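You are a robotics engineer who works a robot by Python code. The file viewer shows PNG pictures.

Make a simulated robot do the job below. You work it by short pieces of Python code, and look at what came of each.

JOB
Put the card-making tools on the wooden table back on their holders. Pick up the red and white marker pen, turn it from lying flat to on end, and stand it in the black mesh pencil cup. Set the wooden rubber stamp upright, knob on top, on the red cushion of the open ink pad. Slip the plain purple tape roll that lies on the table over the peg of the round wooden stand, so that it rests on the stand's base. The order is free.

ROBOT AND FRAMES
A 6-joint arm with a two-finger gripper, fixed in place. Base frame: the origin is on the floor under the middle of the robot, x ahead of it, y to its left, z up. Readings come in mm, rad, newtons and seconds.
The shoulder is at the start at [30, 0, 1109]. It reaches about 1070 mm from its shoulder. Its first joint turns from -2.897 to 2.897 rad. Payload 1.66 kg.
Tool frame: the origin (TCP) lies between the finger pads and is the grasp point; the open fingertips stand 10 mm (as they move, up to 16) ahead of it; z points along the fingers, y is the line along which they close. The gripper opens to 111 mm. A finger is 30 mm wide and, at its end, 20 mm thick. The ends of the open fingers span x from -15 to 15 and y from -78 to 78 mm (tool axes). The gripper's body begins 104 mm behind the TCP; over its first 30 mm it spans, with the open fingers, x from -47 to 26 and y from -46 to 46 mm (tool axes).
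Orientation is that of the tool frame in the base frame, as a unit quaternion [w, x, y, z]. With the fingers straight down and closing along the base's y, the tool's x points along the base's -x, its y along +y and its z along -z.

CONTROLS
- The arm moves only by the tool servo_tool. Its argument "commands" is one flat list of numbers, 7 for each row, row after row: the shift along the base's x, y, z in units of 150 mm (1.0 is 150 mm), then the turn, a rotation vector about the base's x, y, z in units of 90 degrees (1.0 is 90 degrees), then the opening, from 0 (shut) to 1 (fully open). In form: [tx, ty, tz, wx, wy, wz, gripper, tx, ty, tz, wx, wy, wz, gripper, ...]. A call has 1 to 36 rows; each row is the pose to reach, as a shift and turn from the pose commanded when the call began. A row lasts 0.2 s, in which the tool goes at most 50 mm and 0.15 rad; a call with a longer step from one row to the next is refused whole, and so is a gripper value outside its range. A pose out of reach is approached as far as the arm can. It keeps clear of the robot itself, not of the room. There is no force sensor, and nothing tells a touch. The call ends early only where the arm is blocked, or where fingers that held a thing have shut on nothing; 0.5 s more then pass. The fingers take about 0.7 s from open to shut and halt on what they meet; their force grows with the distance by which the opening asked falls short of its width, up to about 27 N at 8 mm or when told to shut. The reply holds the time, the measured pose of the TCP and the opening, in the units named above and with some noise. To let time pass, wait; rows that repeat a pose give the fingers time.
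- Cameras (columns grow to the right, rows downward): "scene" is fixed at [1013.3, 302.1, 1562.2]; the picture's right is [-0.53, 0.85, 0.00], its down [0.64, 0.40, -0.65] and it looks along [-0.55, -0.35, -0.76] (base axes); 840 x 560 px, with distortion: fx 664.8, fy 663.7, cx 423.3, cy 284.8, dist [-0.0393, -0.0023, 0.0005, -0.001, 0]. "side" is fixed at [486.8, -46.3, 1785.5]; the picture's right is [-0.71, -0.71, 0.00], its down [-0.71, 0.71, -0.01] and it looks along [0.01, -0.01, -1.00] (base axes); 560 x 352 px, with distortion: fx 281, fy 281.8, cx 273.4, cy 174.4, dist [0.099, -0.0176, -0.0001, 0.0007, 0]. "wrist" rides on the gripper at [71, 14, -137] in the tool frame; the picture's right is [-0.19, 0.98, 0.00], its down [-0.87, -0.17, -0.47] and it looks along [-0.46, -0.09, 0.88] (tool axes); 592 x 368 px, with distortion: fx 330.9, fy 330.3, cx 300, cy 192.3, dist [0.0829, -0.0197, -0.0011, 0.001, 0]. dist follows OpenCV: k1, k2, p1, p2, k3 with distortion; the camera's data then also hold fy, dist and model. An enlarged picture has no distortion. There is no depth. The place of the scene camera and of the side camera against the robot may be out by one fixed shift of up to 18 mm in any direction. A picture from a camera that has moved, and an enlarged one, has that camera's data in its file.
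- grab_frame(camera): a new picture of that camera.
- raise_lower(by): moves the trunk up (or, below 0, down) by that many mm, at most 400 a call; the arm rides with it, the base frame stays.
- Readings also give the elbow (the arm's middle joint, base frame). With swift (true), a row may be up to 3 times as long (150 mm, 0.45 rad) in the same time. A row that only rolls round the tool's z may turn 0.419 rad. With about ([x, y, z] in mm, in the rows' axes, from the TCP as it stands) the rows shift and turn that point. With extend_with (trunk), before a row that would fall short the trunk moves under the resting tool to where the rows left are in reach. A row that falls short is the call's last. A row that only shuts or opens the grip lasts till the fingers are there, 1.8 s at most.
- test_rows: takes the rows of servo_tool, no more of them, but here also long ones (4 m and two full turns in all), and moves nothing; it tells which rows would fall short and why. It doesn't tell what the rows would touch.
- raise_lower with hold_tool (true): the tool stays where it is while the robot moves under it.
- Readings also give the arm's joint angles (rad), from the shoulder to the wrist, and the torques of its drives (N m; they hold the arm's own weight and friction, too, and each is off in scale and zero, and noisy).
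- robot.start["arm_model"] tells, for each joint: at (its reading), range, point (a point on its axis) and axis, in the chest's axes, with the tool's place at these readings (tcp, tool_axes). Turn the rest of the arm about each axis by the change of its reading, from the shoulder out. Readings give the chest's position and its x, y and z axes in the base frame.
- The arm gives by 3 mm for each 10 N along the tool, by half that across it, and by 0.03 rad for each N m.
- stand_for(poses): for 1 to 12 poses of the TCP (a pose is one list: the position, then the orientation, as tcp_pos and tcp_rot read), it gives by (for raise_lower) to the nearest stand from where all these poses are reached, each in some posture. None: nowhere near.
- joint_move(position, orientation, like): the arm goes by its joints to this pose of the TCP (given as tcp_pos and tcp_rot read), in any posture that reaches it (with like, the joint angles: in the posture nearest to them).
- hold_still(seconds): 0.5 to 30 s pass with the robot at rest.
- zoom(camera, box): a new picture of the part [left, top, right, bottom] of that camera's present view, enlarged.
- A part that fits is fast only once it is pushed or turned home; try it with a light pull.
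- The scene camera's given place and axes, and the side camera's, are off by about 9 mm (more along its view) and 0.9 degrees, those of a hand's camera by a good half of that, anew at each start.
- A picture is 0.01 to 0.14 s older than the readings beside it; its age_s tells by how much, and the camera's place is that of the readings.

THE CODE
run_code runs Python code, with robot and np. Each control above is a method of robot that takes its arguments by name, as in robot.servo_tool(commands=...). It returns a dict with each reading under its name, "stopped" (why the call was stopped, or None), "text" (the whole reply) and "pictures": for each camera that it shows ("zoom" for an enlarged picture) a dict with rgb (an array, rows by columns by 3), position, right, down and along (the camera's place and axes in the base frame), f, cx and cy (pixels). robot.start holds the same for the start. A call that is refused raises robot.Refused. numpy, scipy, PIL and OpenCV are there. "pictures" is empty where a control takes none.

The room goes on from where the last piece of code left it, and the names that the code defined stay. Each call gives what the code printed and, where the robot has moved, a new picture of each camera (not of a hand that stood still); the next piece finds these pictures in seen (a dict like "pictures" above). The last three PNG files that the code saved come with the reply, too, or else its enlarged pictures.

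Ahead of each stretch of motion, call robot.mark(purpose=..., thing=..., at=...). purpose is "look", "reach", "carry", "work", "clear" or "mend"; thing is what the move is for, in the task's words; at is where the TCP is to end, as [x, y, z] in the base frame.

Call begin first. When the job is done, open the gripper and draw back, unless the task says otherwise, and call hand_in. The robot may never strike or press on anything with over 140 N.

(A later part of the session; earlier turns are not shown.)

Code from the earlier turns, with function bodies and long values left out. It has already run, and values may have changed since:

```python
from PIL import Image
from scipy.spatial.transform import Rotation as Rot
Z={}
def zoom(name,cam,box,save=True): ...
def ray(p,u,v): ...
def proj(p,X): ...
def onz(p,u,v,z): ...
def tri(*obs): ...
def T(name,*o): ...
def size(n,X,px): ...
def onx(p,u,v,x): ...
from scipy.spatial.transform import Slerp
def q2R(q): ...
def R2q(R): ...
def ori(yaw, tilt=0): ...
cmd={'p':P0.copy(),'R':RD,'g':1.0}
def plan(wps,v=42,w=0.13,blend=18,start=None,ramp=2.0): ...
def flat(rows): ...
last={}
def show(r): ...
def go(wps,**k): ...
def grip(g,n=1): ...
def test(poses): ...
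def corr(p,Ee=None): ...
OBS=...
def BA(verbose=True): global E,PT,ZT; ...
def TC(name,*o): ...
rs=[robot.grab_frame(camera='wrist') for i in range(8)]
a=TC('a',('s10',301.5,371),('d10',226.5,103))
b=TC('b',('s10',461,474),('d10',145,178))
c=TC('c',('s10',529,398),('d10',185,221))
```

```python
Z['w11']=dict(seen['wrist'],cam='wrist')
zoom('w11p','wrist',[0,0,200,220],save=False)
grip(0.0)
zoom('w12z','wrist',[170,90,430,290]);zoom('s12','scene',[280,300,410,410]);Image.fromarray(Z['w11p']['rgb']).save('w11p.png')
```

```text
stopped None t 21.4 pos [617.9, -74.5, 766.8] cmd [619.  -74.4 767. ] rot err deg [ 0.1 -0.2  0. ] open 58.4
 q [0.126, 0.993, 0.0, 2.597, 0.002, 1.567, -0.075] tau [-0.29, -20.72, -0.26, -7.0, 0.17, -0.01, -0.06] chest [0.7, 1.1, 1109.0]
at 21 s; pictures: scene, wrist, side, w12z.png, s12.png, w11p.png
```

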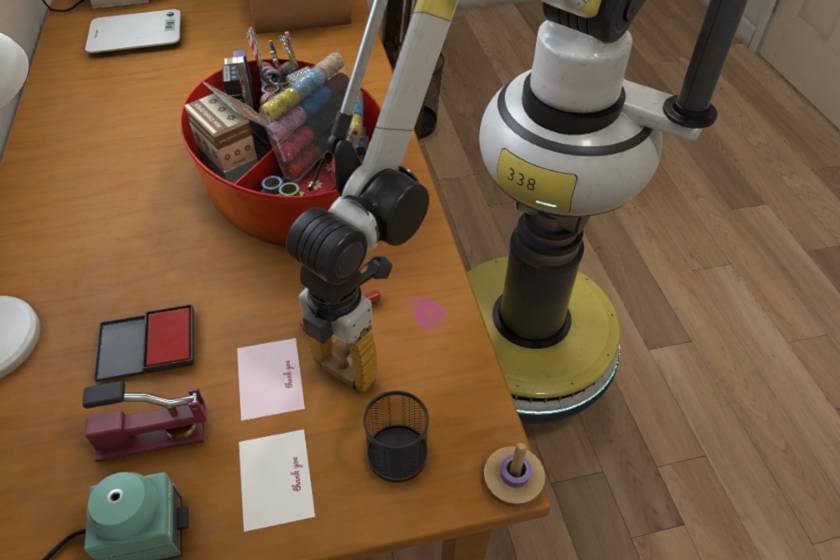

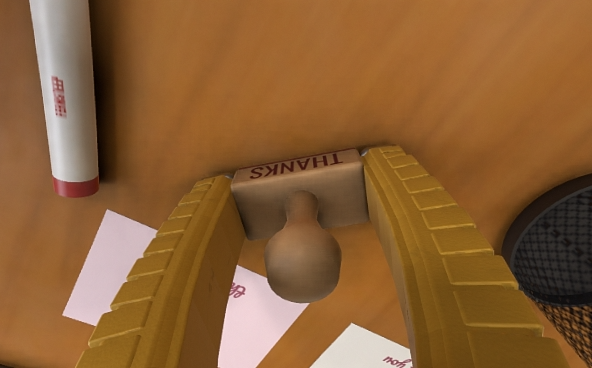

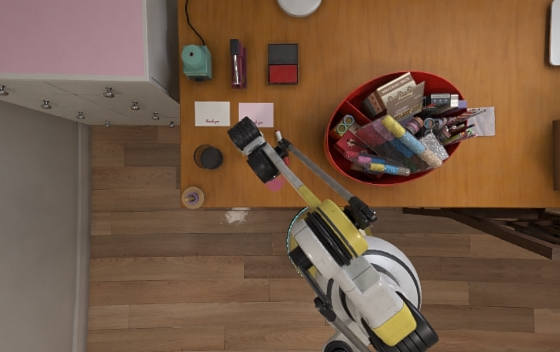

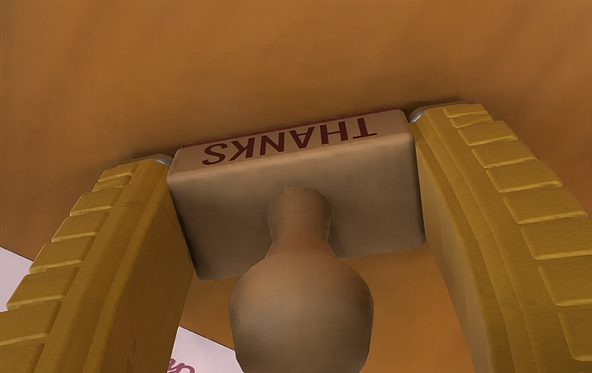

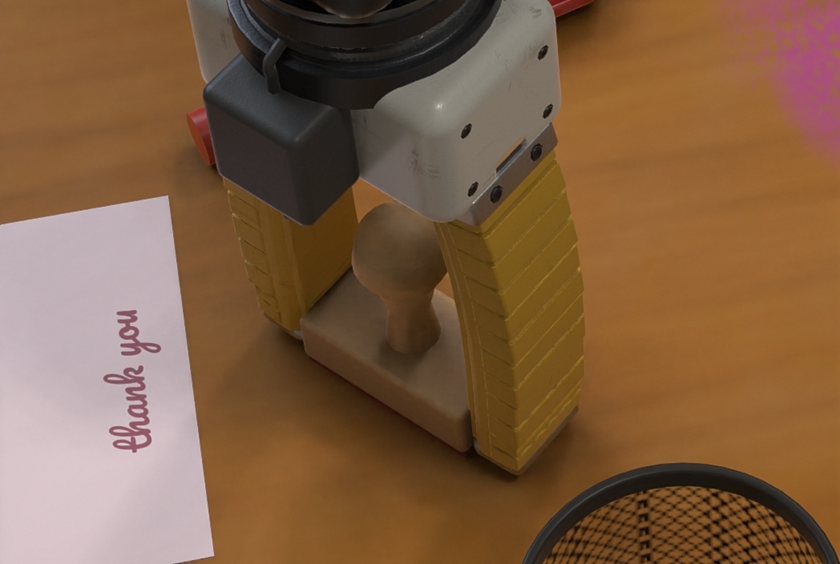

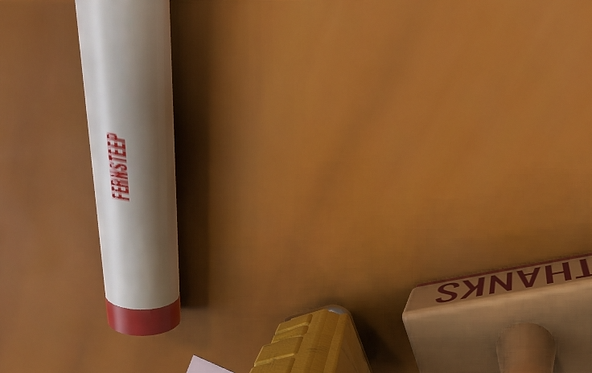

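```python
robot.mark(purpose='carry',thing='wooden rubber stamp',at=[716.2,-335.2,781])
go([((620,-77,825),None,None),((712,-324,830),ori(-43),None),((716.2,-335.2,803),ori(-44.4),None)],v=34,w=0.11,blend=14)
zoom('w13z','wrist',[170,60,430,260]);zoom('s13','scene',[100,275,230,385])
for n in ['w13z','s13']:
    print(n,proj(corr(Z[n]),[PT['pad%d'%i] for i in range(4)]))
```

```text
stopped None t 24.5 pos [718.7, -336.1, 804.6] cmd [ 716.2 -335.2  803. ] rot err deg [ 0.  0. -0.] open 58.4
 q [0.454, 1.286, 0.0, 2.051, -0.002, 1.569, 0.323] tau [-0.72, -26.86, -0.31, -11.13, 0.15, -0.07, -0.05] chest [0.6, 1.1, 1109.1]
w13z [[167.5 293.1]
 [110.4 115.2]
 [458.9  50.8]
 [464.3 245.9]]
s13 [[340.9 200.7]
 [547.7 167. ]
 [547.8 422.3]
 [328.9 460.5]]
at 24 s; pictures: scene, wrist, side, w13z.png, s13.png
```

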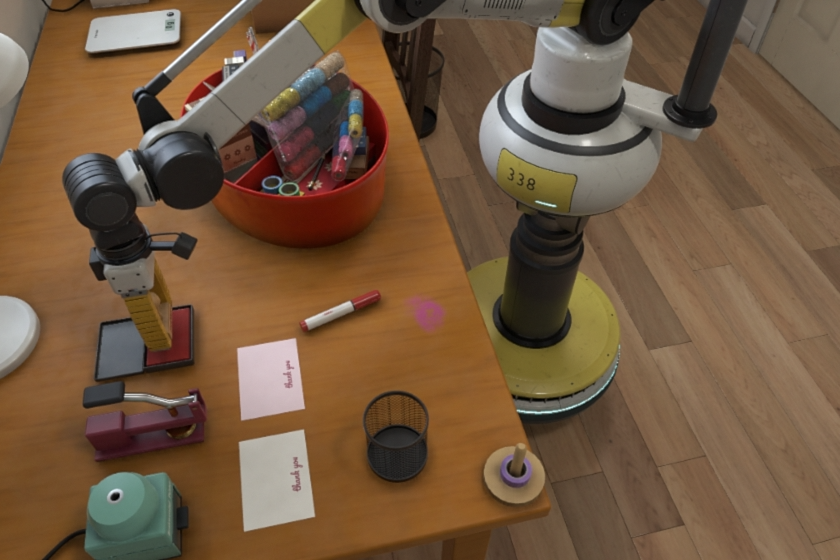

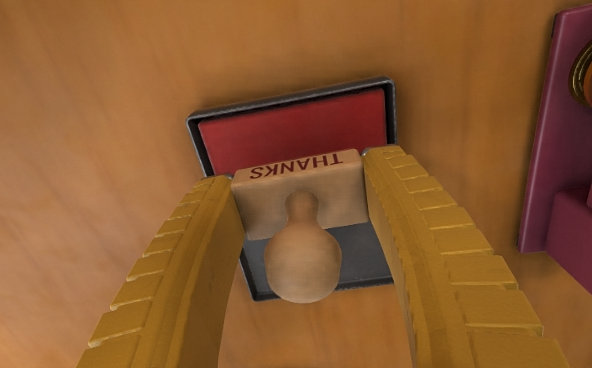

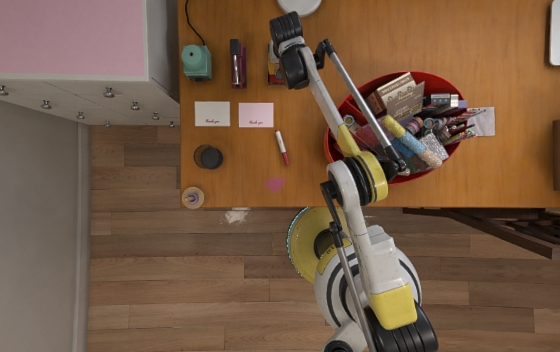

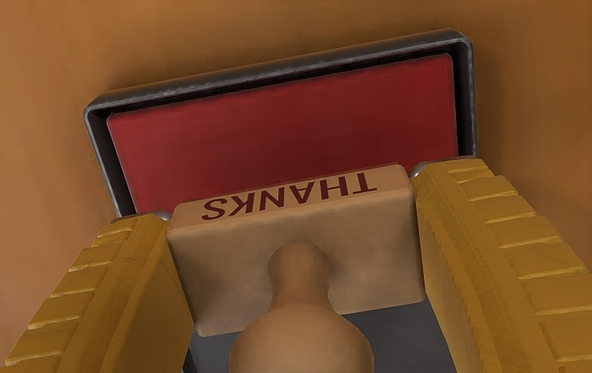

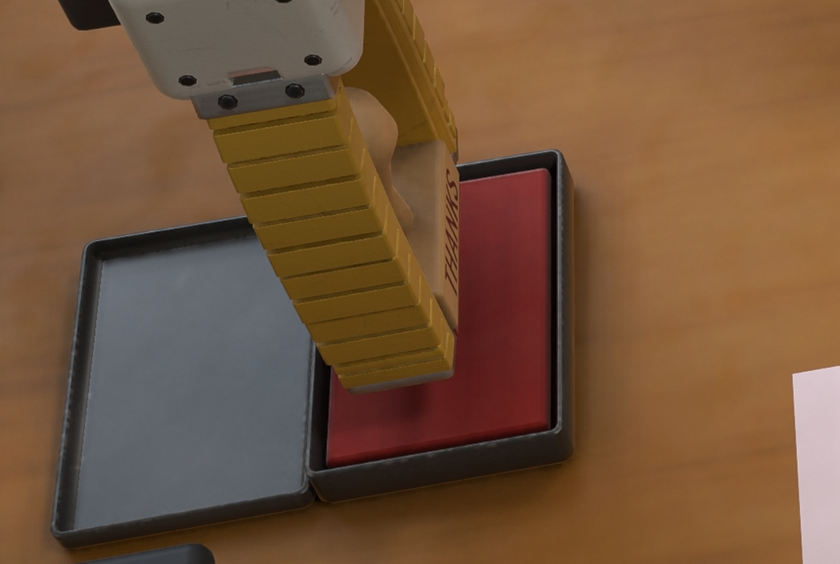

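```python
p1=TC('p1',('w13z',106,115),('s13',549,168),('d_pad',355,290));p2=TC('p2',('w13z',452,53),('s13',549,421),('d_pad',182,290))
TC('r1',('w13z',84,107),('s13',561,149),('d_pad',363,295));TC('r2',('w13z',473,37),('s13',562,433),('d_pad',174,296))
zc=(p1[2]+p2[2])/2;print(zc)
zt=float(np.clip(766.6+(zc-746.4)-1.0,778.5,782))
go([((714.8,-334.3,zt),None,None)],v=12)
zoom('w14z','wrist',[170,60,430,260]);zoom('s14','scene',[100,275,230,385])
```

```text
p1 [ 659.  -349.2  758.1] [0.7, 0.3, 0.4] az -29.0 r 719.0
p2 [ 728.8 -278.6  760.5] [0.4, 0.4, 0.4] az -21.7 r 752.0
r1 [ 653.  -349.3  761.3] [0.7, 0.4, 0.4] az -29.3 r 714.0
r2 [ 730.  -272.4  760.9] [0.5, 0.6, 0.2] az -21.3 r 751.0
759.2804348163762
stopped None t 25.6 pos [715.7, -335.4, 781.0] cmd [ 714.8 -334.3  778.5] rot err deg [-0.  -0.1 -0. ] open 58.4
 q [0.454, 1.318, 0.0, 2.089, -0.002, 1.567, 0.321] tau [-0.76, -24.78, -0.18, -9.09, 0.19, 0.25, -0.02] chest [0.3, 1.2, 1109.1]
at 26 s; pictures: scene, wrist, side, w14z.png, s14.png
```

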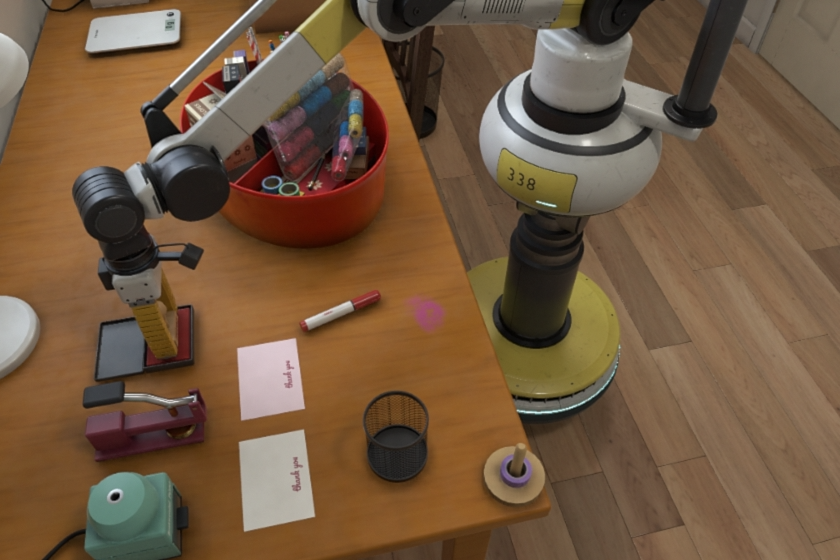

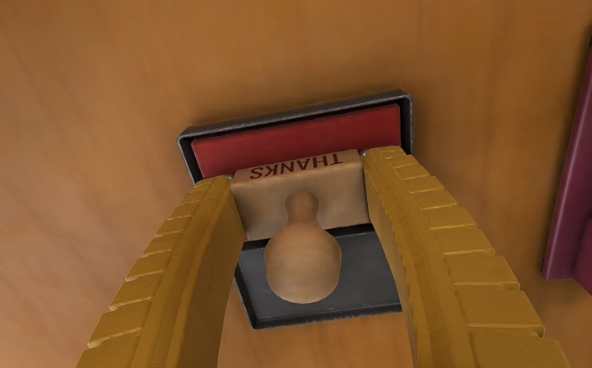

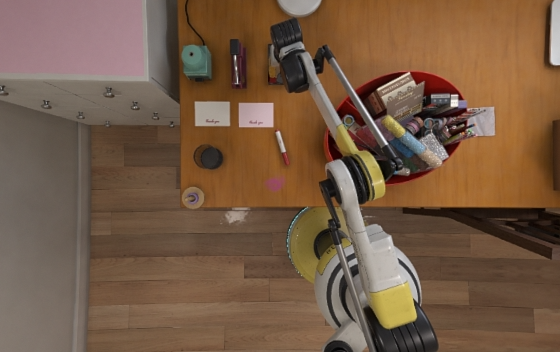

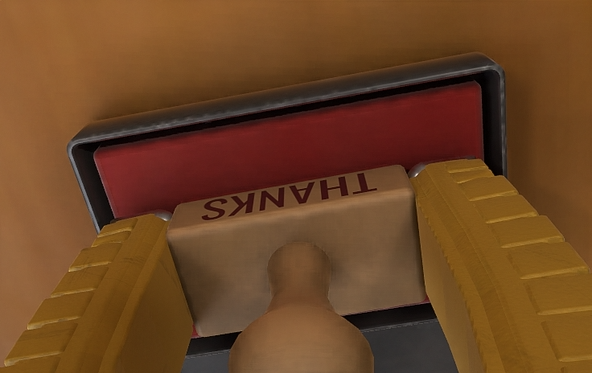

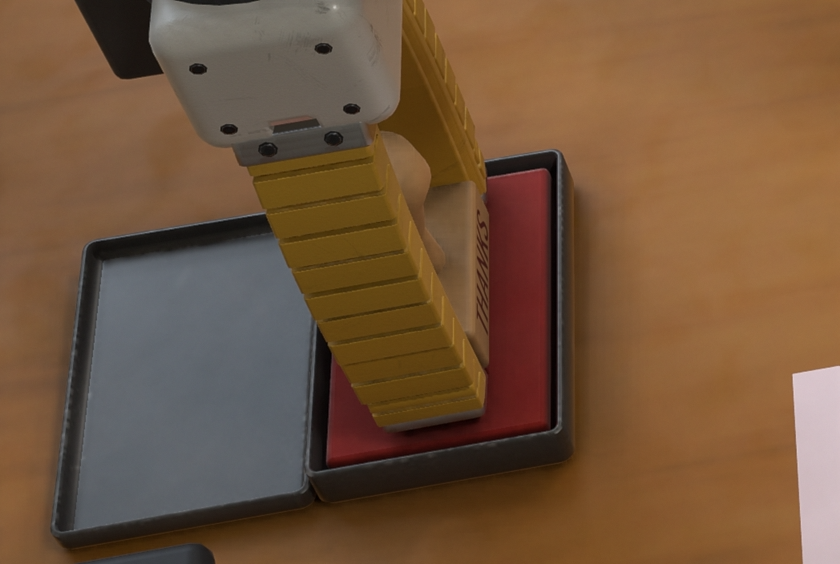

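```python
p9=np.array([670.6,-206.1,865.6]);R9=q2R([-0.002,0.126,0.992,0.0])
def tool_onx(n,u,v,x,p,R):
    o,d=ray(corr(Z[n]),u,v);o=R.inv().apply(o-p);d=R.inv().apply(d);return o+d*(x-o[0])/d[0]
for nm,o in [('+y inner',(('w9z',328,320),('s9',746,264))),('-y inner',(('w9z',285,325),('s9',738,234)))]:
    X,r=tri(*[(corr(Z[n]),u,v) for n,u,v in o]);print(nm,R9.inv().apply(X-p9),r)
for q in [(746,264),(778,304),(738,234),(712,236)]: print('s9',q,tool_onx('s9',*q,-13.5,p9,R9))
p8=np.array([620,-69,807.5])
for q in [(435,385),(445,398),(488,411),(367,347),(352,360),(306,348)]: print('s8',q,tool_onx('s8',*q,-13.5,p8,ori(10)))
p3=np.array([588.6,130,766.8])
for q in [(503,345),(515,360),(575,371),(333,306),(318,320),(257,311)]: print('s3',q,tool_onx('s3',*q,-13.5,p3,ori(20)))
for q in [(567,360),(580,378),(638,386),(263,300),(248,311),(186,300)]: print('s2',q,tool_onx('s2',*q,-13.5,p3,ori(20)))
# pen centre line
for n,l,r_ in [('w11p',(77,0),(170,0)),('w11p',(105,297),(180,297)),('w6p',(250,0),(349,0)),('w6p',(191,228),(272,259))]:
    o,d1=ray(corr(Z[n]),*l);_,d2=ray(corr(Z[n]),*r_);d=d1+d2;X=o+d*(754.9-o[2])/d[2]
    u=(PT['penA']-PT['penB']);u[2]=0;u/=np.linalg.norm(u);nn=np.array([-u[1],u[0],0])
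    print(n,X,'along',(X-PT['penA'])@u,'across',(X-PT['penA'])@nn,'dia',np.linalg.norm(d1-d2)*np.linalg.norm(X-o))
print(u,np.degrees(np.arctan2(u[1],u[0])))
G=PT['penA']-25*u
test([((715,-334,875),ori(-44.4)),((G[0],G[1],820),ori(-28.1)),((G[0],G[1],762),ori(-28.1)),((G[0],G[1],840),ori(-28.1)),((630,-60,930),ori(15,35)),((690,72,985),ori(70,78)),((690,72,858),ori(70,78))])
```

```text
+y inner [-14.1   4.9  12.8] [0.5, 0.5]
-y inner [-10.9  -5.6  10.3] [1.8, 1.8]
s9 (746, 264) [-13.5   4.3  14.2]
s9 (778, 304) [-13.5  19.6  19. ]
s9 (738, 234) [-13.5   6.4  -2.1]
s9 (712, 236) [-13.5 -16.5  20.2]
s8 (435, 385) [-13.5  11.6  10.4]
s8 (445, 398) [-13.5  14.2  15.3]
s8 (488, 411) [-13.5  27.4  14.1]
s8 (367, 347) [-13.5  -8.6   3.3]
s8 (352, 360) [-13.5 -14.2  12.8]
s8 (306, 348) [-13.5 -28.8  15.1]
s3 (503, 345) [-13.5  19.5   8.8]
s3 (515, 360) [-13.5  22.6  14.3]
s3 (575, 371) [-13.5  36.   14. ]
s3 (333, 306) [-13.5 -18.7   6.3]
s3 (318, 320) [-13.5 -21.7  13.7]
s3 (257, 311) [-13.5 -35.5  15.1]
s2 (567, 360) [-13.5  33.8   9.9]
s2 (580, 378) [-13.5  37.4  16.7]
s2 (638, 386) [-13.5  50.1  15.2]
s2 (263, 300) [-13.5 -34.3   9.7]
s2 (248, 311) [-13.5 -37.5  15.9]
s2 (186, 300) [-13.5 -51.6  16.4]
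w11p [ 520.5 -140.   754.9] along -81.11193007449897 across -0.6716764776247568 dia 17.223351555302315
w11p [ 585.3 -174.4  754.9] along -7.812236926075411 across -0.397542230712988 dia 17.199728836237597
w6p [ 538.3 -149.   754.9] along -61.2783970646141 across -0.1811815581059918 dia 18.796453518632106
w6p [ 585.4 -173.8  754.9] along -7.987430810101879 across 0.12076325691809216 dia 16.949536487985842
[ 0.9 -0.5  0. ] -28.12299875568511
every row is in reach
at 26 s; pictures: scene, wrist, side
```

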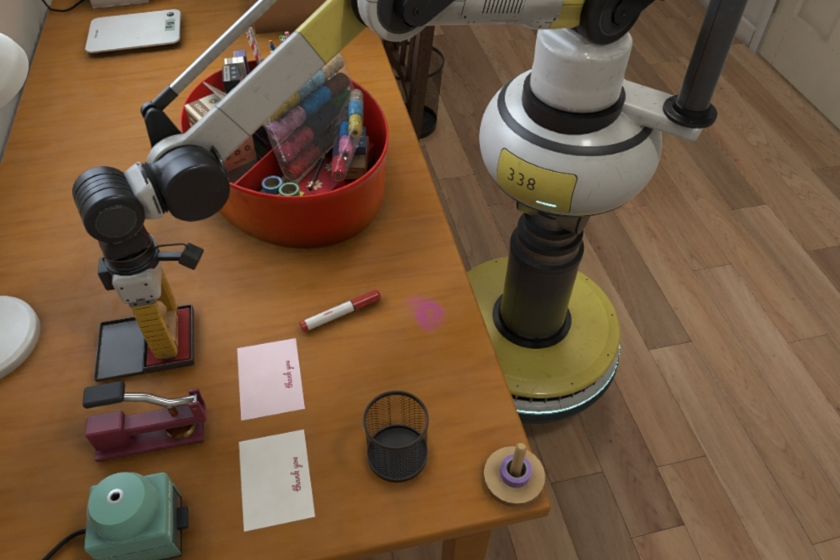

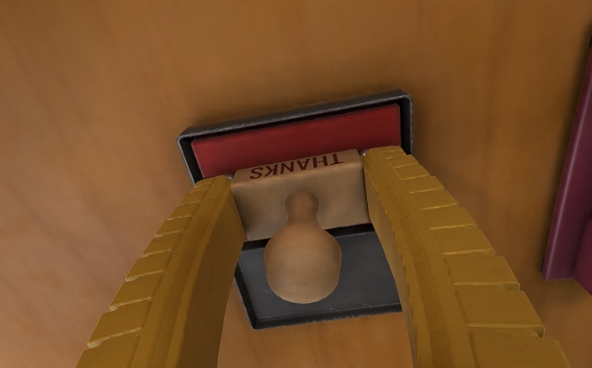

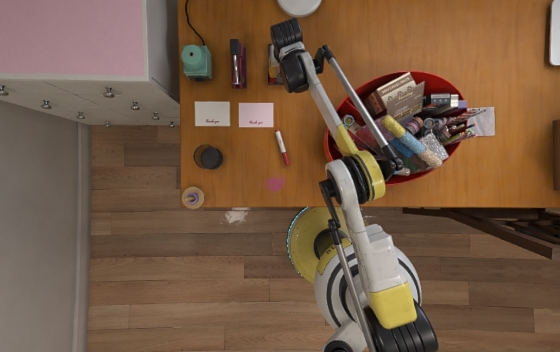

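```python
G=PT['penA']-22*u-0.3*nn
robot.mark(purpose='clear',thing='wooden rubber stamp',at=[714.8,-334.3,872])
grip(0.68)
go([((714.8,-334.3,872),None,None)],v=38,ramp=1.5)
robot.mark(purpose='reach',thing='red and white marker pen',at=[G[0],G[1],763])
go([((660,-272,872),ori(-38),0.58),((G[0]+3,G[1]-3,830),ori(-28.1),0.45),((G[0],G[1],790),ori(-28.1),0.45)],v=42,blend=14)
zoom('w15z','wrist',[170,0,430,260]);zoom('s15','scene',[270,255,400,365]);zoom('s15b','scene',[100,275,230,385])
print(proj(corr(Z['w15z']),[PT['penA'],G,PT['penA']-60*u]))
```

```text
stopped None t 26.4 pos [715.6, -334.7, 779.7] cmd [ 714.8 -334.3  778.5] rot err deg [-0.  -0.1 -0. ] open 75.6
 q [0.454, 1.321, 0.0, 2.093, -0.002, 1.567, 0.321] tau [-0.12, -26.79, -0.26, -11.05, 0.18, 0.01, -0.02] chest [0.7, 1.1, 1109.0]
stopped None t 27.7 pos [716.0, -334.1, 873.9] cmd [ 714.8 -334.3  872. ] rot err deg [-0.  -0.1 -0. ] open 75.6
 q [0.452, 1.164, 0.0, 1.969, -0.002, 1.567, 0.323] tau [-0.4, -25.39, -0.22, -12.0, 0.15, -0.01, -0.06] chest [0.7, 1.1, 1109.0]
stopped None t 30.0 pos [572.2, -168.1, 790.3] cmd [ 572.8 -167.6  790. ] rot err deg [ 0.1 -0.3 -0.3] open 49.8
 q [0.3, 0.904, 0.0, 2.62, 0.002, 1.566, 0.195] tau [-0.26, -19.45, -0.52, -7.06, 0.25, 0.12, -0.08] chest [0.8, 1.1, 1109.1]
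[[311.4 291.9]
 [300.3 242.8]
 [280.3 143.2]]
at 30 s; pictures: scene, wrist, side, w15z.png, s15.png, s15b.png
```

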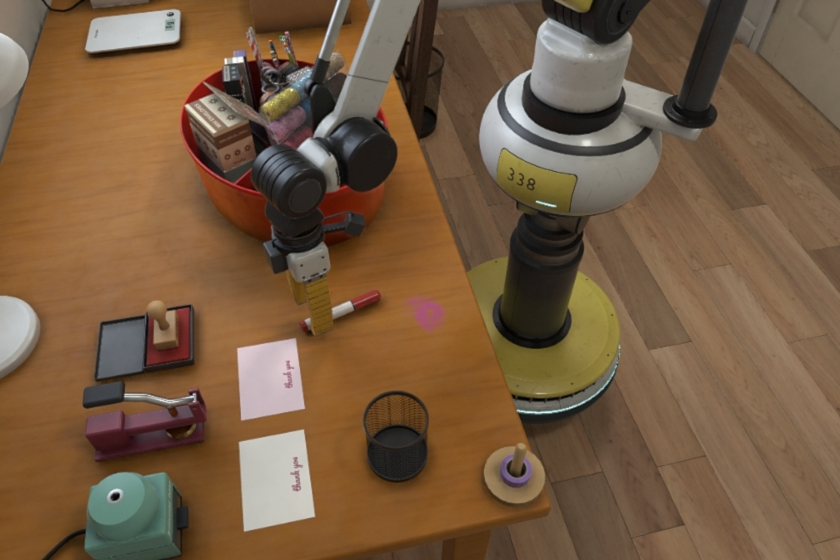

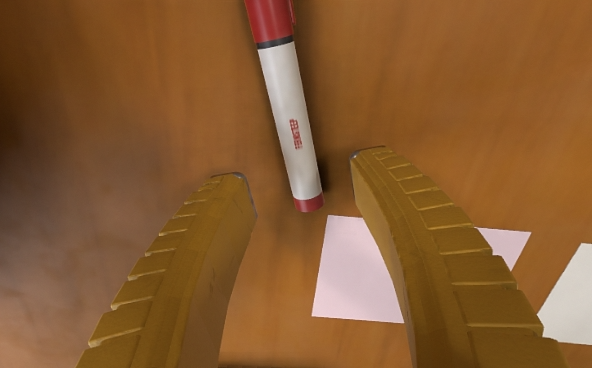

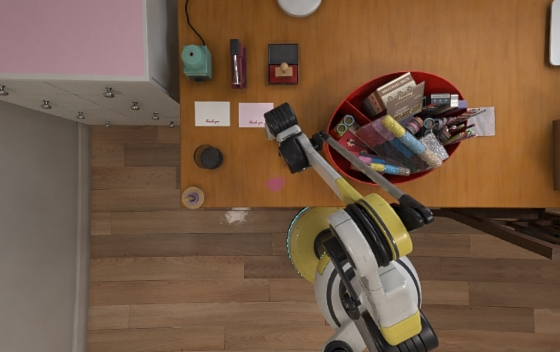

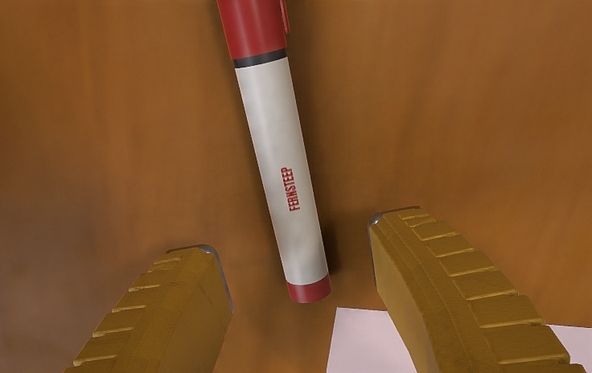

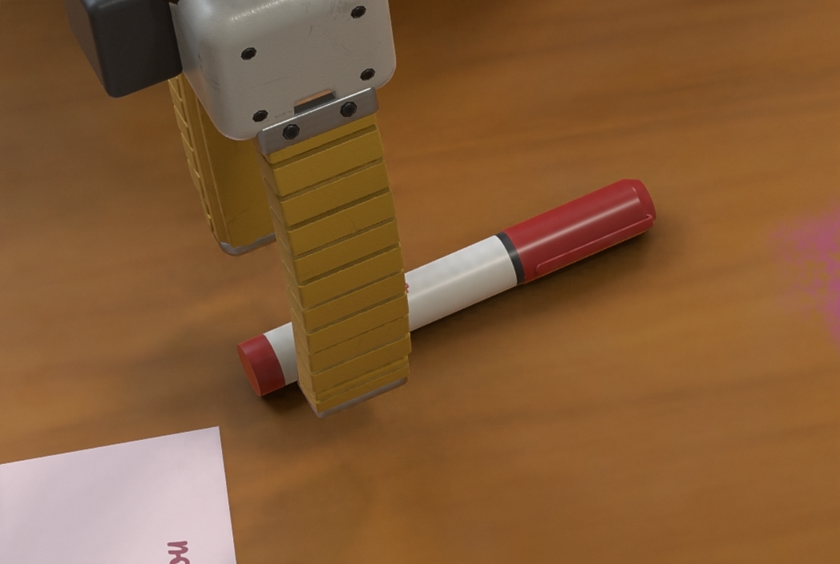

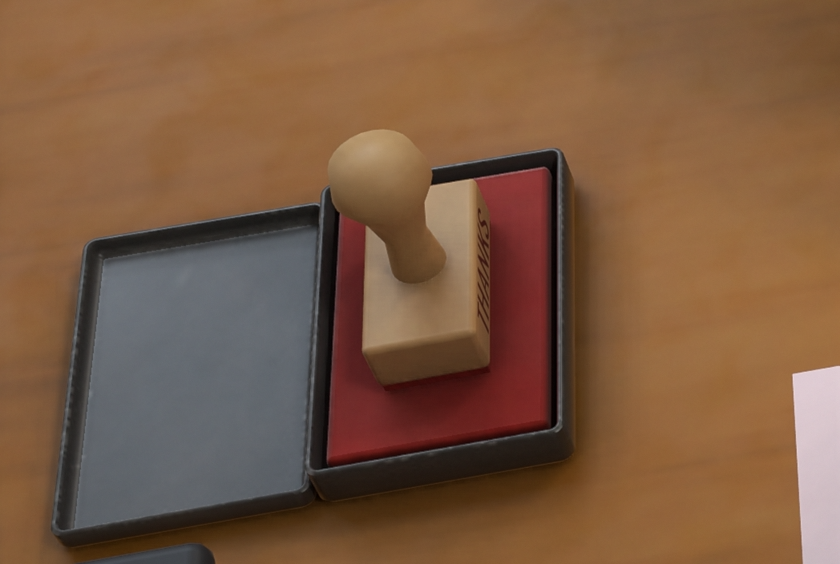

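```python
TC('card',('w15z',337,307),('s15',219,427))
go([((G[0]+0.3,G[1],763.2),None,0.38)],v=16)
grip(0.0)
zoom('w16z','wrist',[170,20,430,260]);zoom('s16','scene',[270,255,400,365])
```

```text
card [ 609.1 -176.5  746.1] [0.1, 0.1] az -17.0 r 605.0
stopped stopped in row 4: the held thing left the tool; the commanded pose is now the measured one t 32.3 pos [573.1, -168.7, 765.5] cmd [ 573.1 -167.6  763.2] rot err deg [ 0.1 -0.3 -0. ] open 41.6
 q [0.3, 0.965, 0.0, 2.66, 0.002, 1.566, 0.19] tau [-0.54, -19.58, 0.06, -6.17, 0.31, 0.04, -0.04] chest [0.6, 1.1, 1109.0]
time: 32.3
tcp_pos: [573.1, -168.7, 765.5]
tcp_rot: [0.002, 0.243, 0.97, 0.001]
opening: 41.6
joint angles: [0.3, 0.965, 0.0, 2.66, 0.002, 1.566, 0.19]
joint torques: [-0.54, -19.58, 0.06, -6.17, 0.31, 0.04, -0.04]
elbow: [323.2, -91.1, 1319.2]
joints allow a turn about the tool's z of: [2.793, -3.142]
trunk travel left (down, up): [-106.0, 484.0]
chest position: [0.6, 1.1, 1109.0]
chest axes: [[1.0, 0.0, 0.0001], [0.0, 1.0, 0.0], [-0.0001, 0.0, 1.0]]
stopped in row 4: the held thing left the tool; the commanded pose is now the measured one
stopped None t 33.3 pos [574.4, -167.8, 766.5] cmd [ 573.1 -167.6  763.2] rot err deg [ 0.1 -0.3 -0. ] open 12.7
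 q [0.3, 0.962, 0.0, 2.658, 0.002, 1.567, 0.19] tau [-0.83, -19.86, -0.23, -5.6, 0.23, 0.02, -0.01] chest [0.6, 1.1, 1109.1]
at 33 s; pictures: scene, wrist, side, w16z.png, s16.png
```

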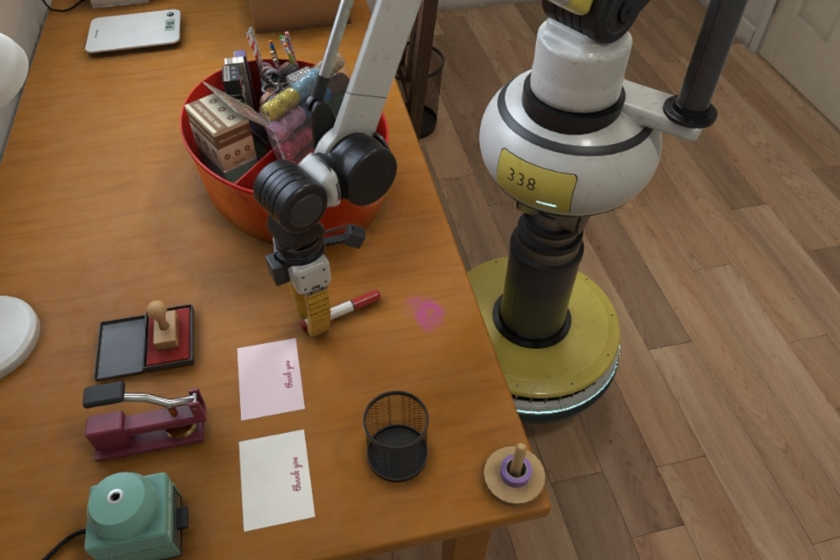

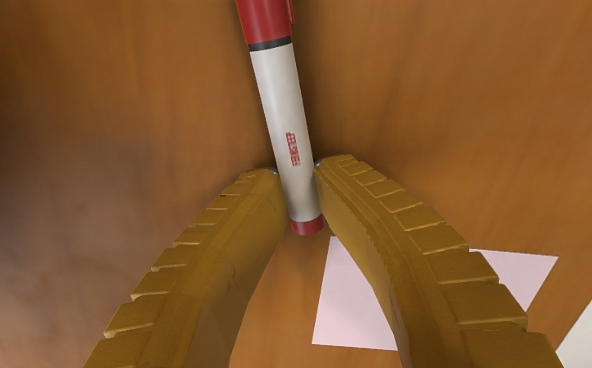

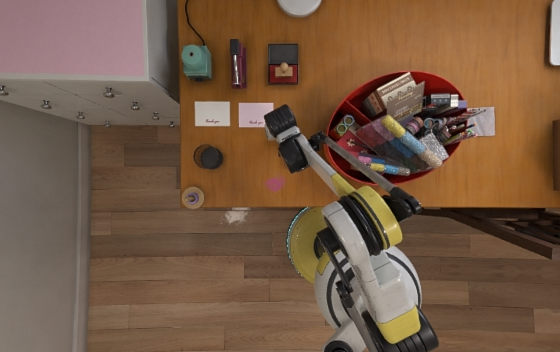

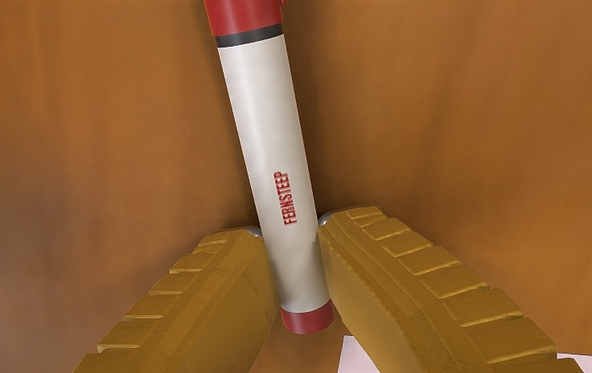

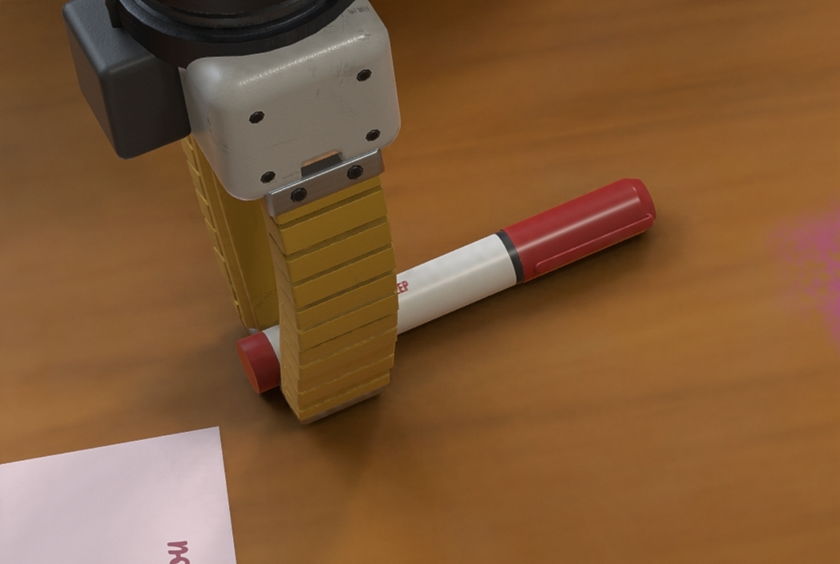

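```python
cmd.update(p=np.array([573.7,-168.2,766.0]),R=q2R([0.002,0.243,0.97,0.001]))
robot.mark(purpose='mend',thing='red and white marker pen',at=[573.0,-167.8,762.2])
grip(0.25)
go([((573.0,-167.8,762.2),ori(-28.1),None)],v=10,ramp=1)
if not last['stopped']: grip(0.0)
zoom('w17z','wrist',[170,20,430,260]);zoom('s17','scene',[270,255,400,365])
```

```text
stopped None t 34.1 pos [573.2, -168.1, 766.6] cmd [ 573.7 -168.2  766. ] rot err deg [0. 0. 0.] open 28.2
 q [0.3, 0.963, 0.0, 2.66, 0.002, 1.567, 0.19] tau [-0.51, -20.04, -0.35, -6.76, 0.16, 0.01, -0.07] chest [0.7, 1.1, 1109.0]
stopped None t 34.7 pos [572.4, -168.9, 764.8] cmd [ 573.  -167.8  762.2] rot err deg [ 0.  -0.4 -0. ] open 28.4
 q [0.3, 0.969, 0.0, 2.662, 0.0, 1.567, 0.19] tau [-0.55, -18.29, -0.24, -4.69, 0.23, 0.15, 0.02] chest [0.3, 1.2, 1109.2]
stopped None t 36.3 pos [573.7, -168.2, 764.4] cmd [ 573.  -167.8  762.2] rot err deg [ 0.1  0.1 -0. ] open 15.2
 q [0.298, 0.97, 0.0, 2.66, 0.0, 1.571, 0.192] tau [-0.71, -18.59, -0.3, -4.99, 0.17, 0.05, 0.03] chest [0.4, 1.2, 1109.1]
at 36 s; pictures: scene, wrist, side, w17z.png, s17.png
```

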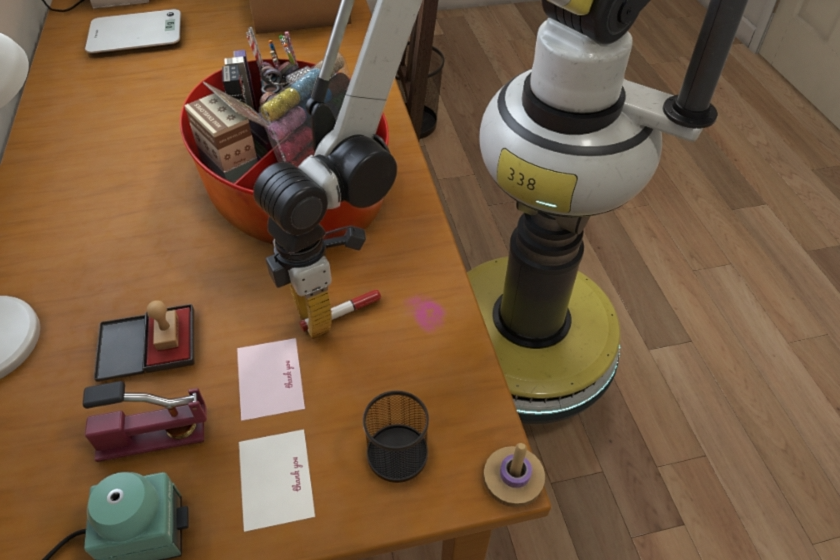

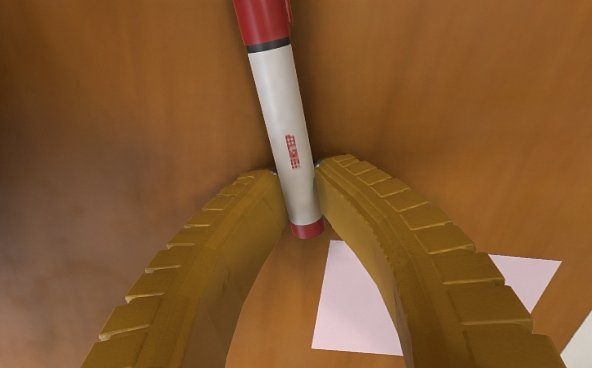

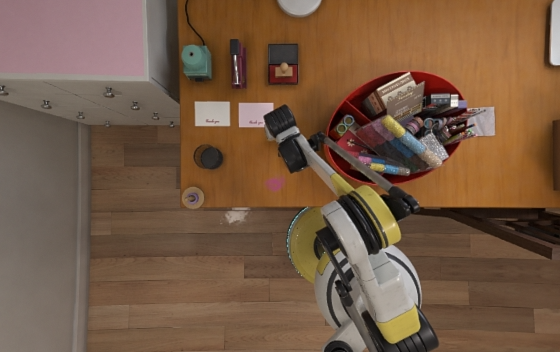

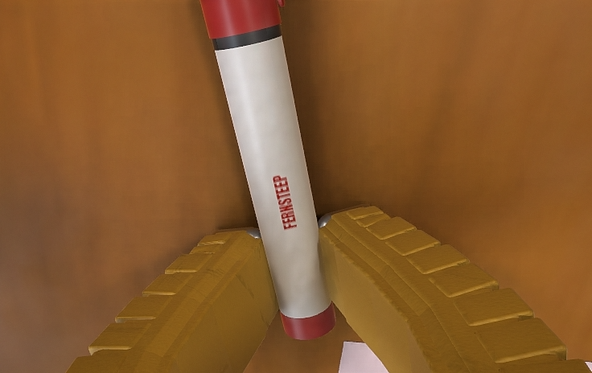

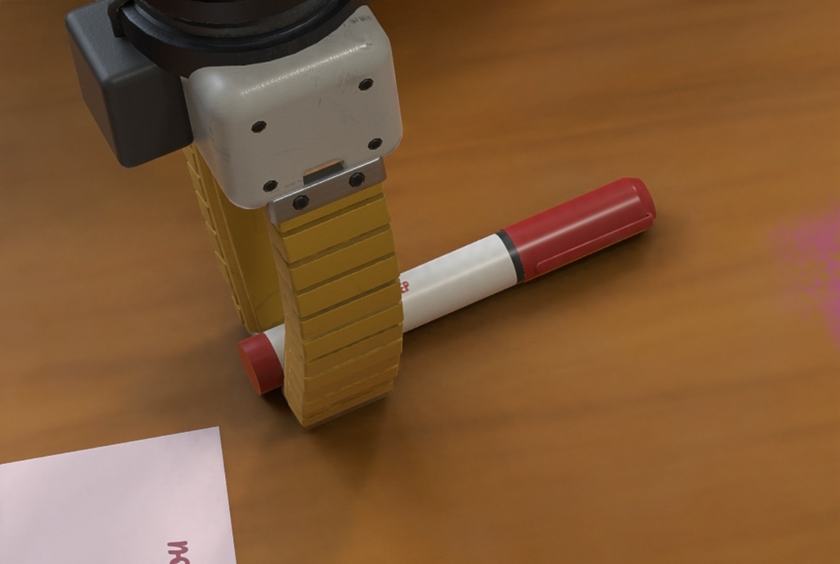

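```python
robot.mark(purpose='carry',thing='red and white marker pen',at=[690,72,868])
go([((573.0,-167.8,805),None,None)],v=18)
zoom('w18z','wrist',[170,20,430,260]);zoom('s18','scene',[270,245,400,355])
```

```text
stopped None t 37.9 pos [573.2, -167.5, 804.6] cmd [ 573.  -167.8  805. ] rot err deg [ 0.1  0.1 -0. ] open 11.5
 q [0.3, 0.874, 0.0, 2.59, 0.0, 1.571, 0.19] tau [-0.69, -19.32, -0.04, -7.18, 0.14, 0.07, 0.02] chest [0.8, 1.1, 1109.0]
at 38 s; pictures: scene, wrist, side, w18z.png, s18.png
```

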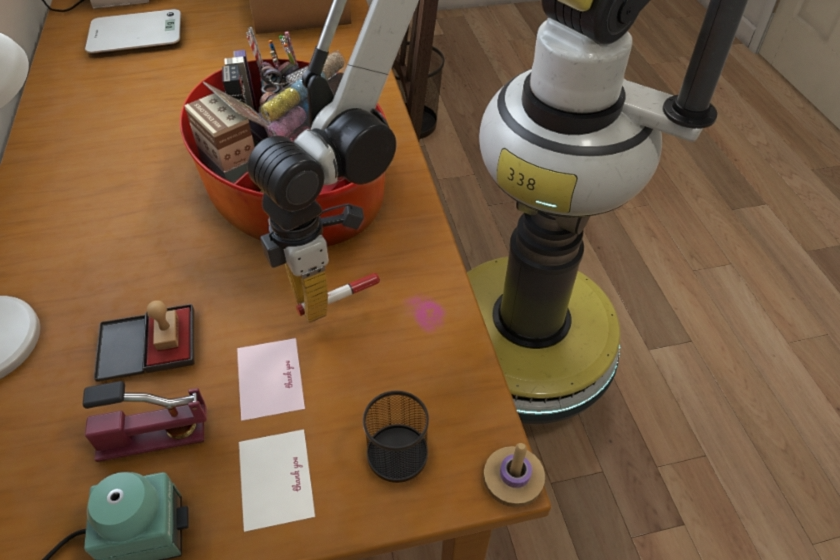

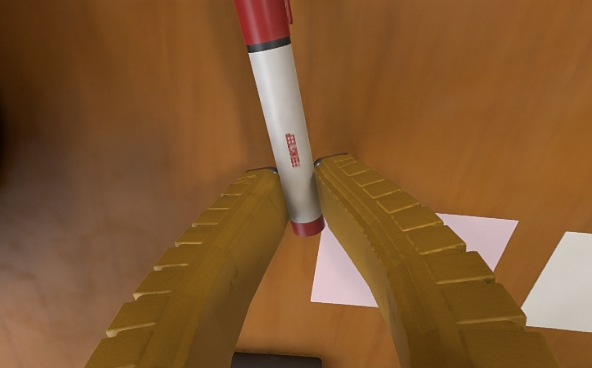

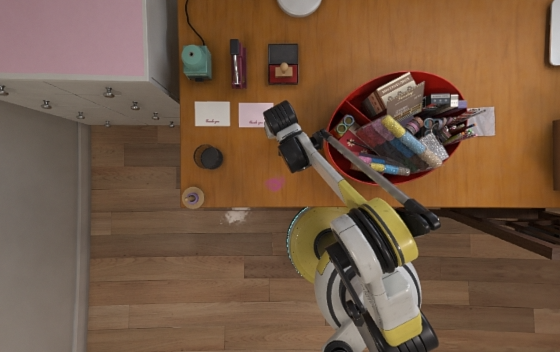

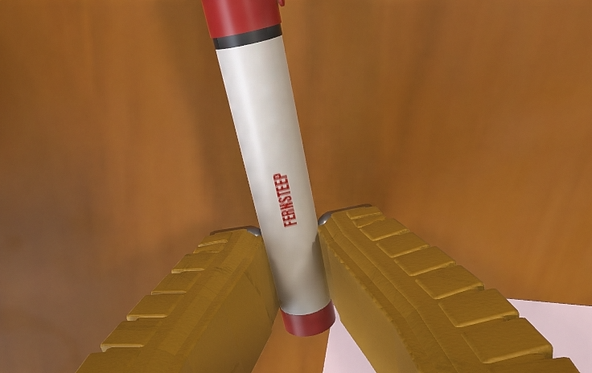

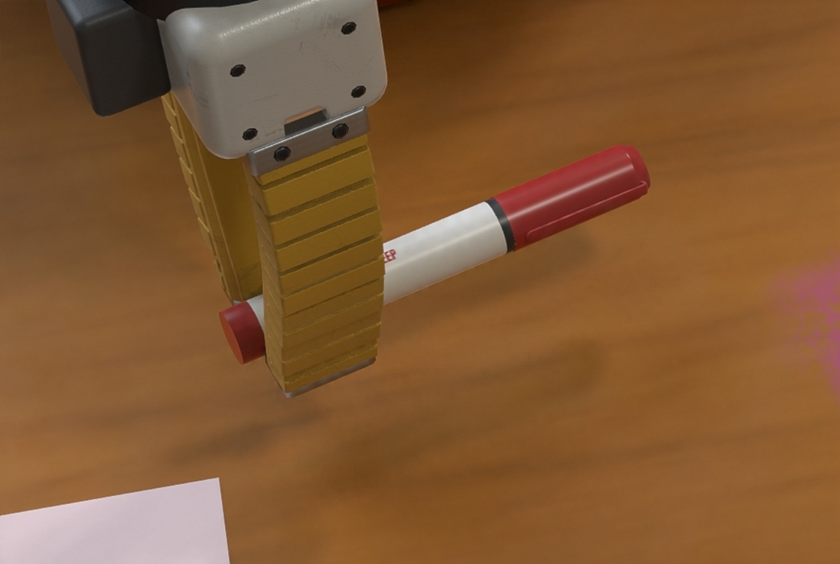

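```python
RF=ori(70,78);dy=np.array([np.cos(np.radians(70)),np.sin(np.radians(70)),0])
C=PT['cup'].copy();capT=np.array([113,0,9.5])
def tcp_for(capz,off=-12): 
    c=C+off*dy;c[2]=capz;return c-RF.apply(capT)
H=tcp_for(868);print(H,tcp_for(754))
sl=Slerp([0,1],Rot.concatenate([cmd['R'],RF]))
wps=[((600,-125,890),sl(0.25),None),((660,0,978),sl(0.75),None),(H,RF,None)]
rows,_=plan(wps,v=32,w=0.12,blend=25)
for r_ in rows:
    p=cmd['p']+np.array(r_[:3])*150;R=Rot.from_rotvec(np.array(r_[3:6])*np.pi/2)*cmd['R']
    cap=p+R.apply(capT);w=p+R.apply([0,0,-250]);rad=(w-[30,0,0])*[1,1,0];rad/=np.linalg.norm(rad)
    print(p,'cap',cap,round(np.linalg.norm((cap-C)[:2])),'wrist',w,'hub',w-100*rad,'cam',p+R.apply([71,14,-137]))
print([onz(corr(Z['d7']),*q,872) for q in [(92,195),(100,160),(95,230),(120,262),(160,290)]])
print(robot.test_rows(commands=flat(rows))['text'])
```

```text
[688.2  66.7 980.5] [688.2  66.7 866.5]
[ 574.5 -165.4  809.8] cap [ 474.  -114.1  798.7] 278 wrist [ 569.6 -167.3 1059.7] hub [ 474.1 -137.7 1059.7] cam [ 514.9 -121.8  946. ]
[ 579.  -158.2  824. ] cap [ 476.5 -112.6  808. ] 276 wrist [ 559.6 -166.6 1073.1] hub [ 464.2 -136.6 1073.1] cam [ 509.  -121.5  957.2]
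[ 585.  -148.7  842.9] cap [ 480.7 -110.7  820. ] 271 wrist [ 547.1 -166.8 1089.3] hub [ 452.  -136.1 1089.3] cam [ 502.3 -122.   971.1]
[ 591.  -139.2  861.7] cap [ 486.1 -108.5  831.6] 266 wrist [ 535.8 -168.2 1103.7] hub [ 440.9 -136.7 1103.7] cam [ 496.7 -123.1  983.5]
[ 597.1 -129.1  879.4] cap [ 492.7 -105.7  841.9] 259 wrist [ 525.8 -170.4 1115.4] hub [ 431.2 -137.9 1115.4] cam [ 492.7 -124.4  993.8]
[ 603.5 -117.4  893.7] cap [ 500.7 -100.9  848.7] 250 wrist [ 517.6 -171.8 1122.1] hub [ 423.3 -138.6 1122.1] cam [ 490.5 -124.6  999.5]
[ 610.  -104.1  904.6] cap [510.1 -94.  852. ] 238 wrist [ 511.4 -172.5 1123.9] hub [ 417.3 -138.8 1123.9] cam [ 490.1 -123.4 1000.8]
[616.7 -90.2 914.5] cap [520.7 -86.2 854.3] 225 wrist [ 507.2 -173.3 1123.3] hub [ 413.2 -139.1 1123.3] cam [ 491.7 -122.  1000.3]
[623.4 -76.3 924.3] cap [532.2 -77.7 856.8] 211 wrist [ 505.  -174.5 1121.4] hub [ 411.1 -140.  1121.4] cam [ 495.  -120.5  998.9]
[630.  -62.4 934. ] cap [544.8 -68.6 859.5] 195 wrist [ 505.  -175.9 1118.4] hub [ 411.2 -141.2 1118.4] cam [ 500.2 -118.8  997. ]
[636.7 -48.5 943.8] cap [558.2 -58.8 862.6] 179 wrist [ 507.2 -177.4 1114.5] hub [ 413.4 -142.5 1114.5] cam [ 507.3 -116.8  994.7]
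[643.4 -34.7 953.6] cap [572.5 -48.3 866.1] 161 wrist [ 511.7 -178.7 1109.9] hub [ 417.9 -143.9 1109.9] cam [ 516.2 -114.4  992.2]
[650.  -20.8 963.3] cap [587.4 -36.9 870.1] 143 wrist [ 518.5 -179.6 1104.6] hub [ 424.7 -145.1 1104.6] cam [ 527.  -111.3  989.5]
[656.6  -6.7 971.9] cap [602.9 -24.6 873.6] 123 wrist [ 527.7 -179.9 1098. ] hub [ 433.6 -145.9 1098. ] cam [ 539.6 -107.3  985.7]
[663.1   7.6 977.1] cap [618.7 -11.  874.4] 102 wrist [ 539.  -179.  1087.8] hub [ 444.6 -145.9 1087.8] cam [ 553.7 -102.1  978.8]
[669.4  22.3 978.7] cap [634.7   3.7 872.4] 81 wrist [ 552.3 -176.9 1074.1] hub [ 457.6 -144.8 1074.1] cam [569.3 -95.5 968.8]
[675.7  37.1 979.4] cap [650.9  19.4 870.2] 58 wrist [ 567.8 -173.6 1059.7] hub [ 472.6 -142.9 1059.7] cam [586.3 -87.7 958.4]
[681.9  52.  980. ] cap [667.2  36.  868.7] 35 wrist [ 585.3 -169.  1045.8] hub [ 489.6 -139.9 1045.8] cam [604.7 -78.6 948.5]
[686.6  63.  980.4] cap [679.3  49.  868.1] 18 wrist [ 599.6 -164.7 1035.7] hub [ 503.5 -136.9 1035.7] cam [619.2 -71.  941.7]
[688.2  66.7 980.5] cap [683.3  53.4 868. ] 12 wrist [ 604.5 -163.1 1032.5] hub [ 508.3 -135.8 1032.5] cam [624.1 -68.3 939.5]
[array([ 446.8, -252.2,  872. ]), array([ 471. , -291.4,  872. ]), array([ 412.5, -223. ,  872. ]), array([ 360.9, -216.3,  872. ]), array([ 299.3, -226.9,  872. ])]
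every row is in reach
at 38 s; pictures: scene, wrist, side
```

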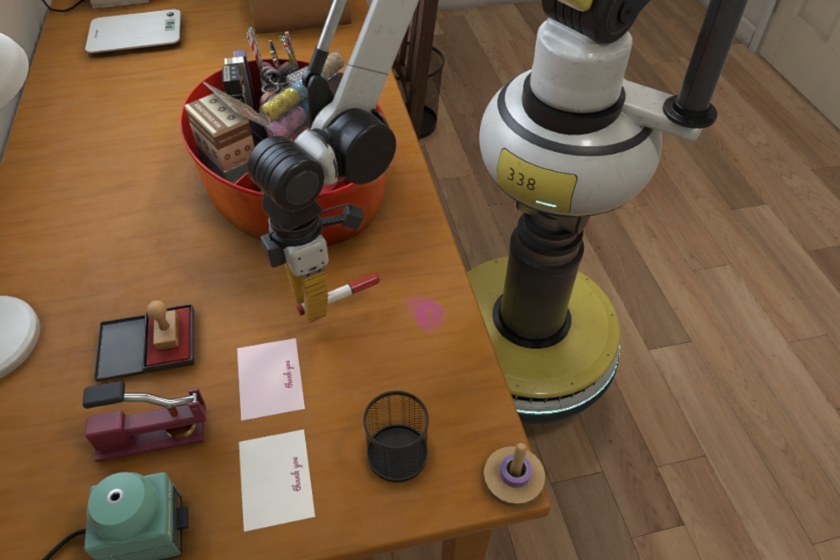

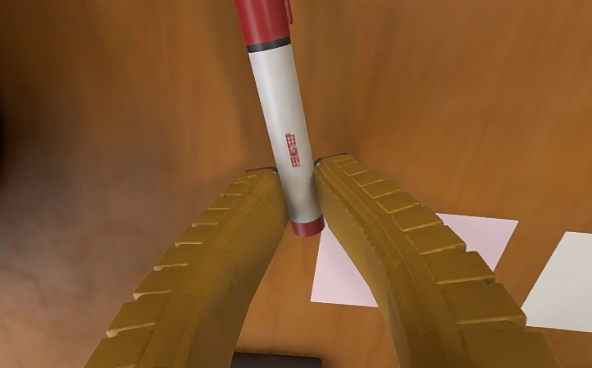

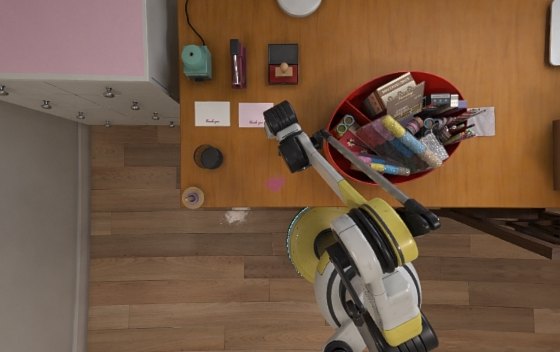

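```python
robot.mark(purpose='carry',thing='red and white marker pen',at=[688.2,66.7,866.5])
go(wps,v=32,w=0.12,blend=25)
zoom('w19z','wrist',[170,20,430,260]);zoom('s19','scene',[310,320,490,490]);zoom('d19','side',[170,125,250,185])
for n in ['s19','d19']:print(n,proj(corr(Z[n]),[cmd['p']+RF.apply(capT),cmd['p']+RF.apply([-22,0,9.5]),C]))
```

```text
stopped None t 42.4 pos [687.1, 66.0, 980.1] cmd [688.2  66.7 980.5] rot err deg [ 0.3 -0.1  0. ] open 11.5
 q [0.276, 0.969, 0.0, 2.564, 1.365, 1.501, -1.557] tau [-1.04, -20.52, -0.08, -7.6, 1.33, -0.11, 0.06] chest [0.7, 1.0, 1109.1]
s19 [[385.8 272.6]
 [424.7 118.6]
 [406.6 329.9]]
d19 [[262.4 171.4]
 [144.9 174.5]
 [253.8 183.9]]
at 42 s; pictures: scene, wrist, side, w19z.png, s19.png, d19.png
```

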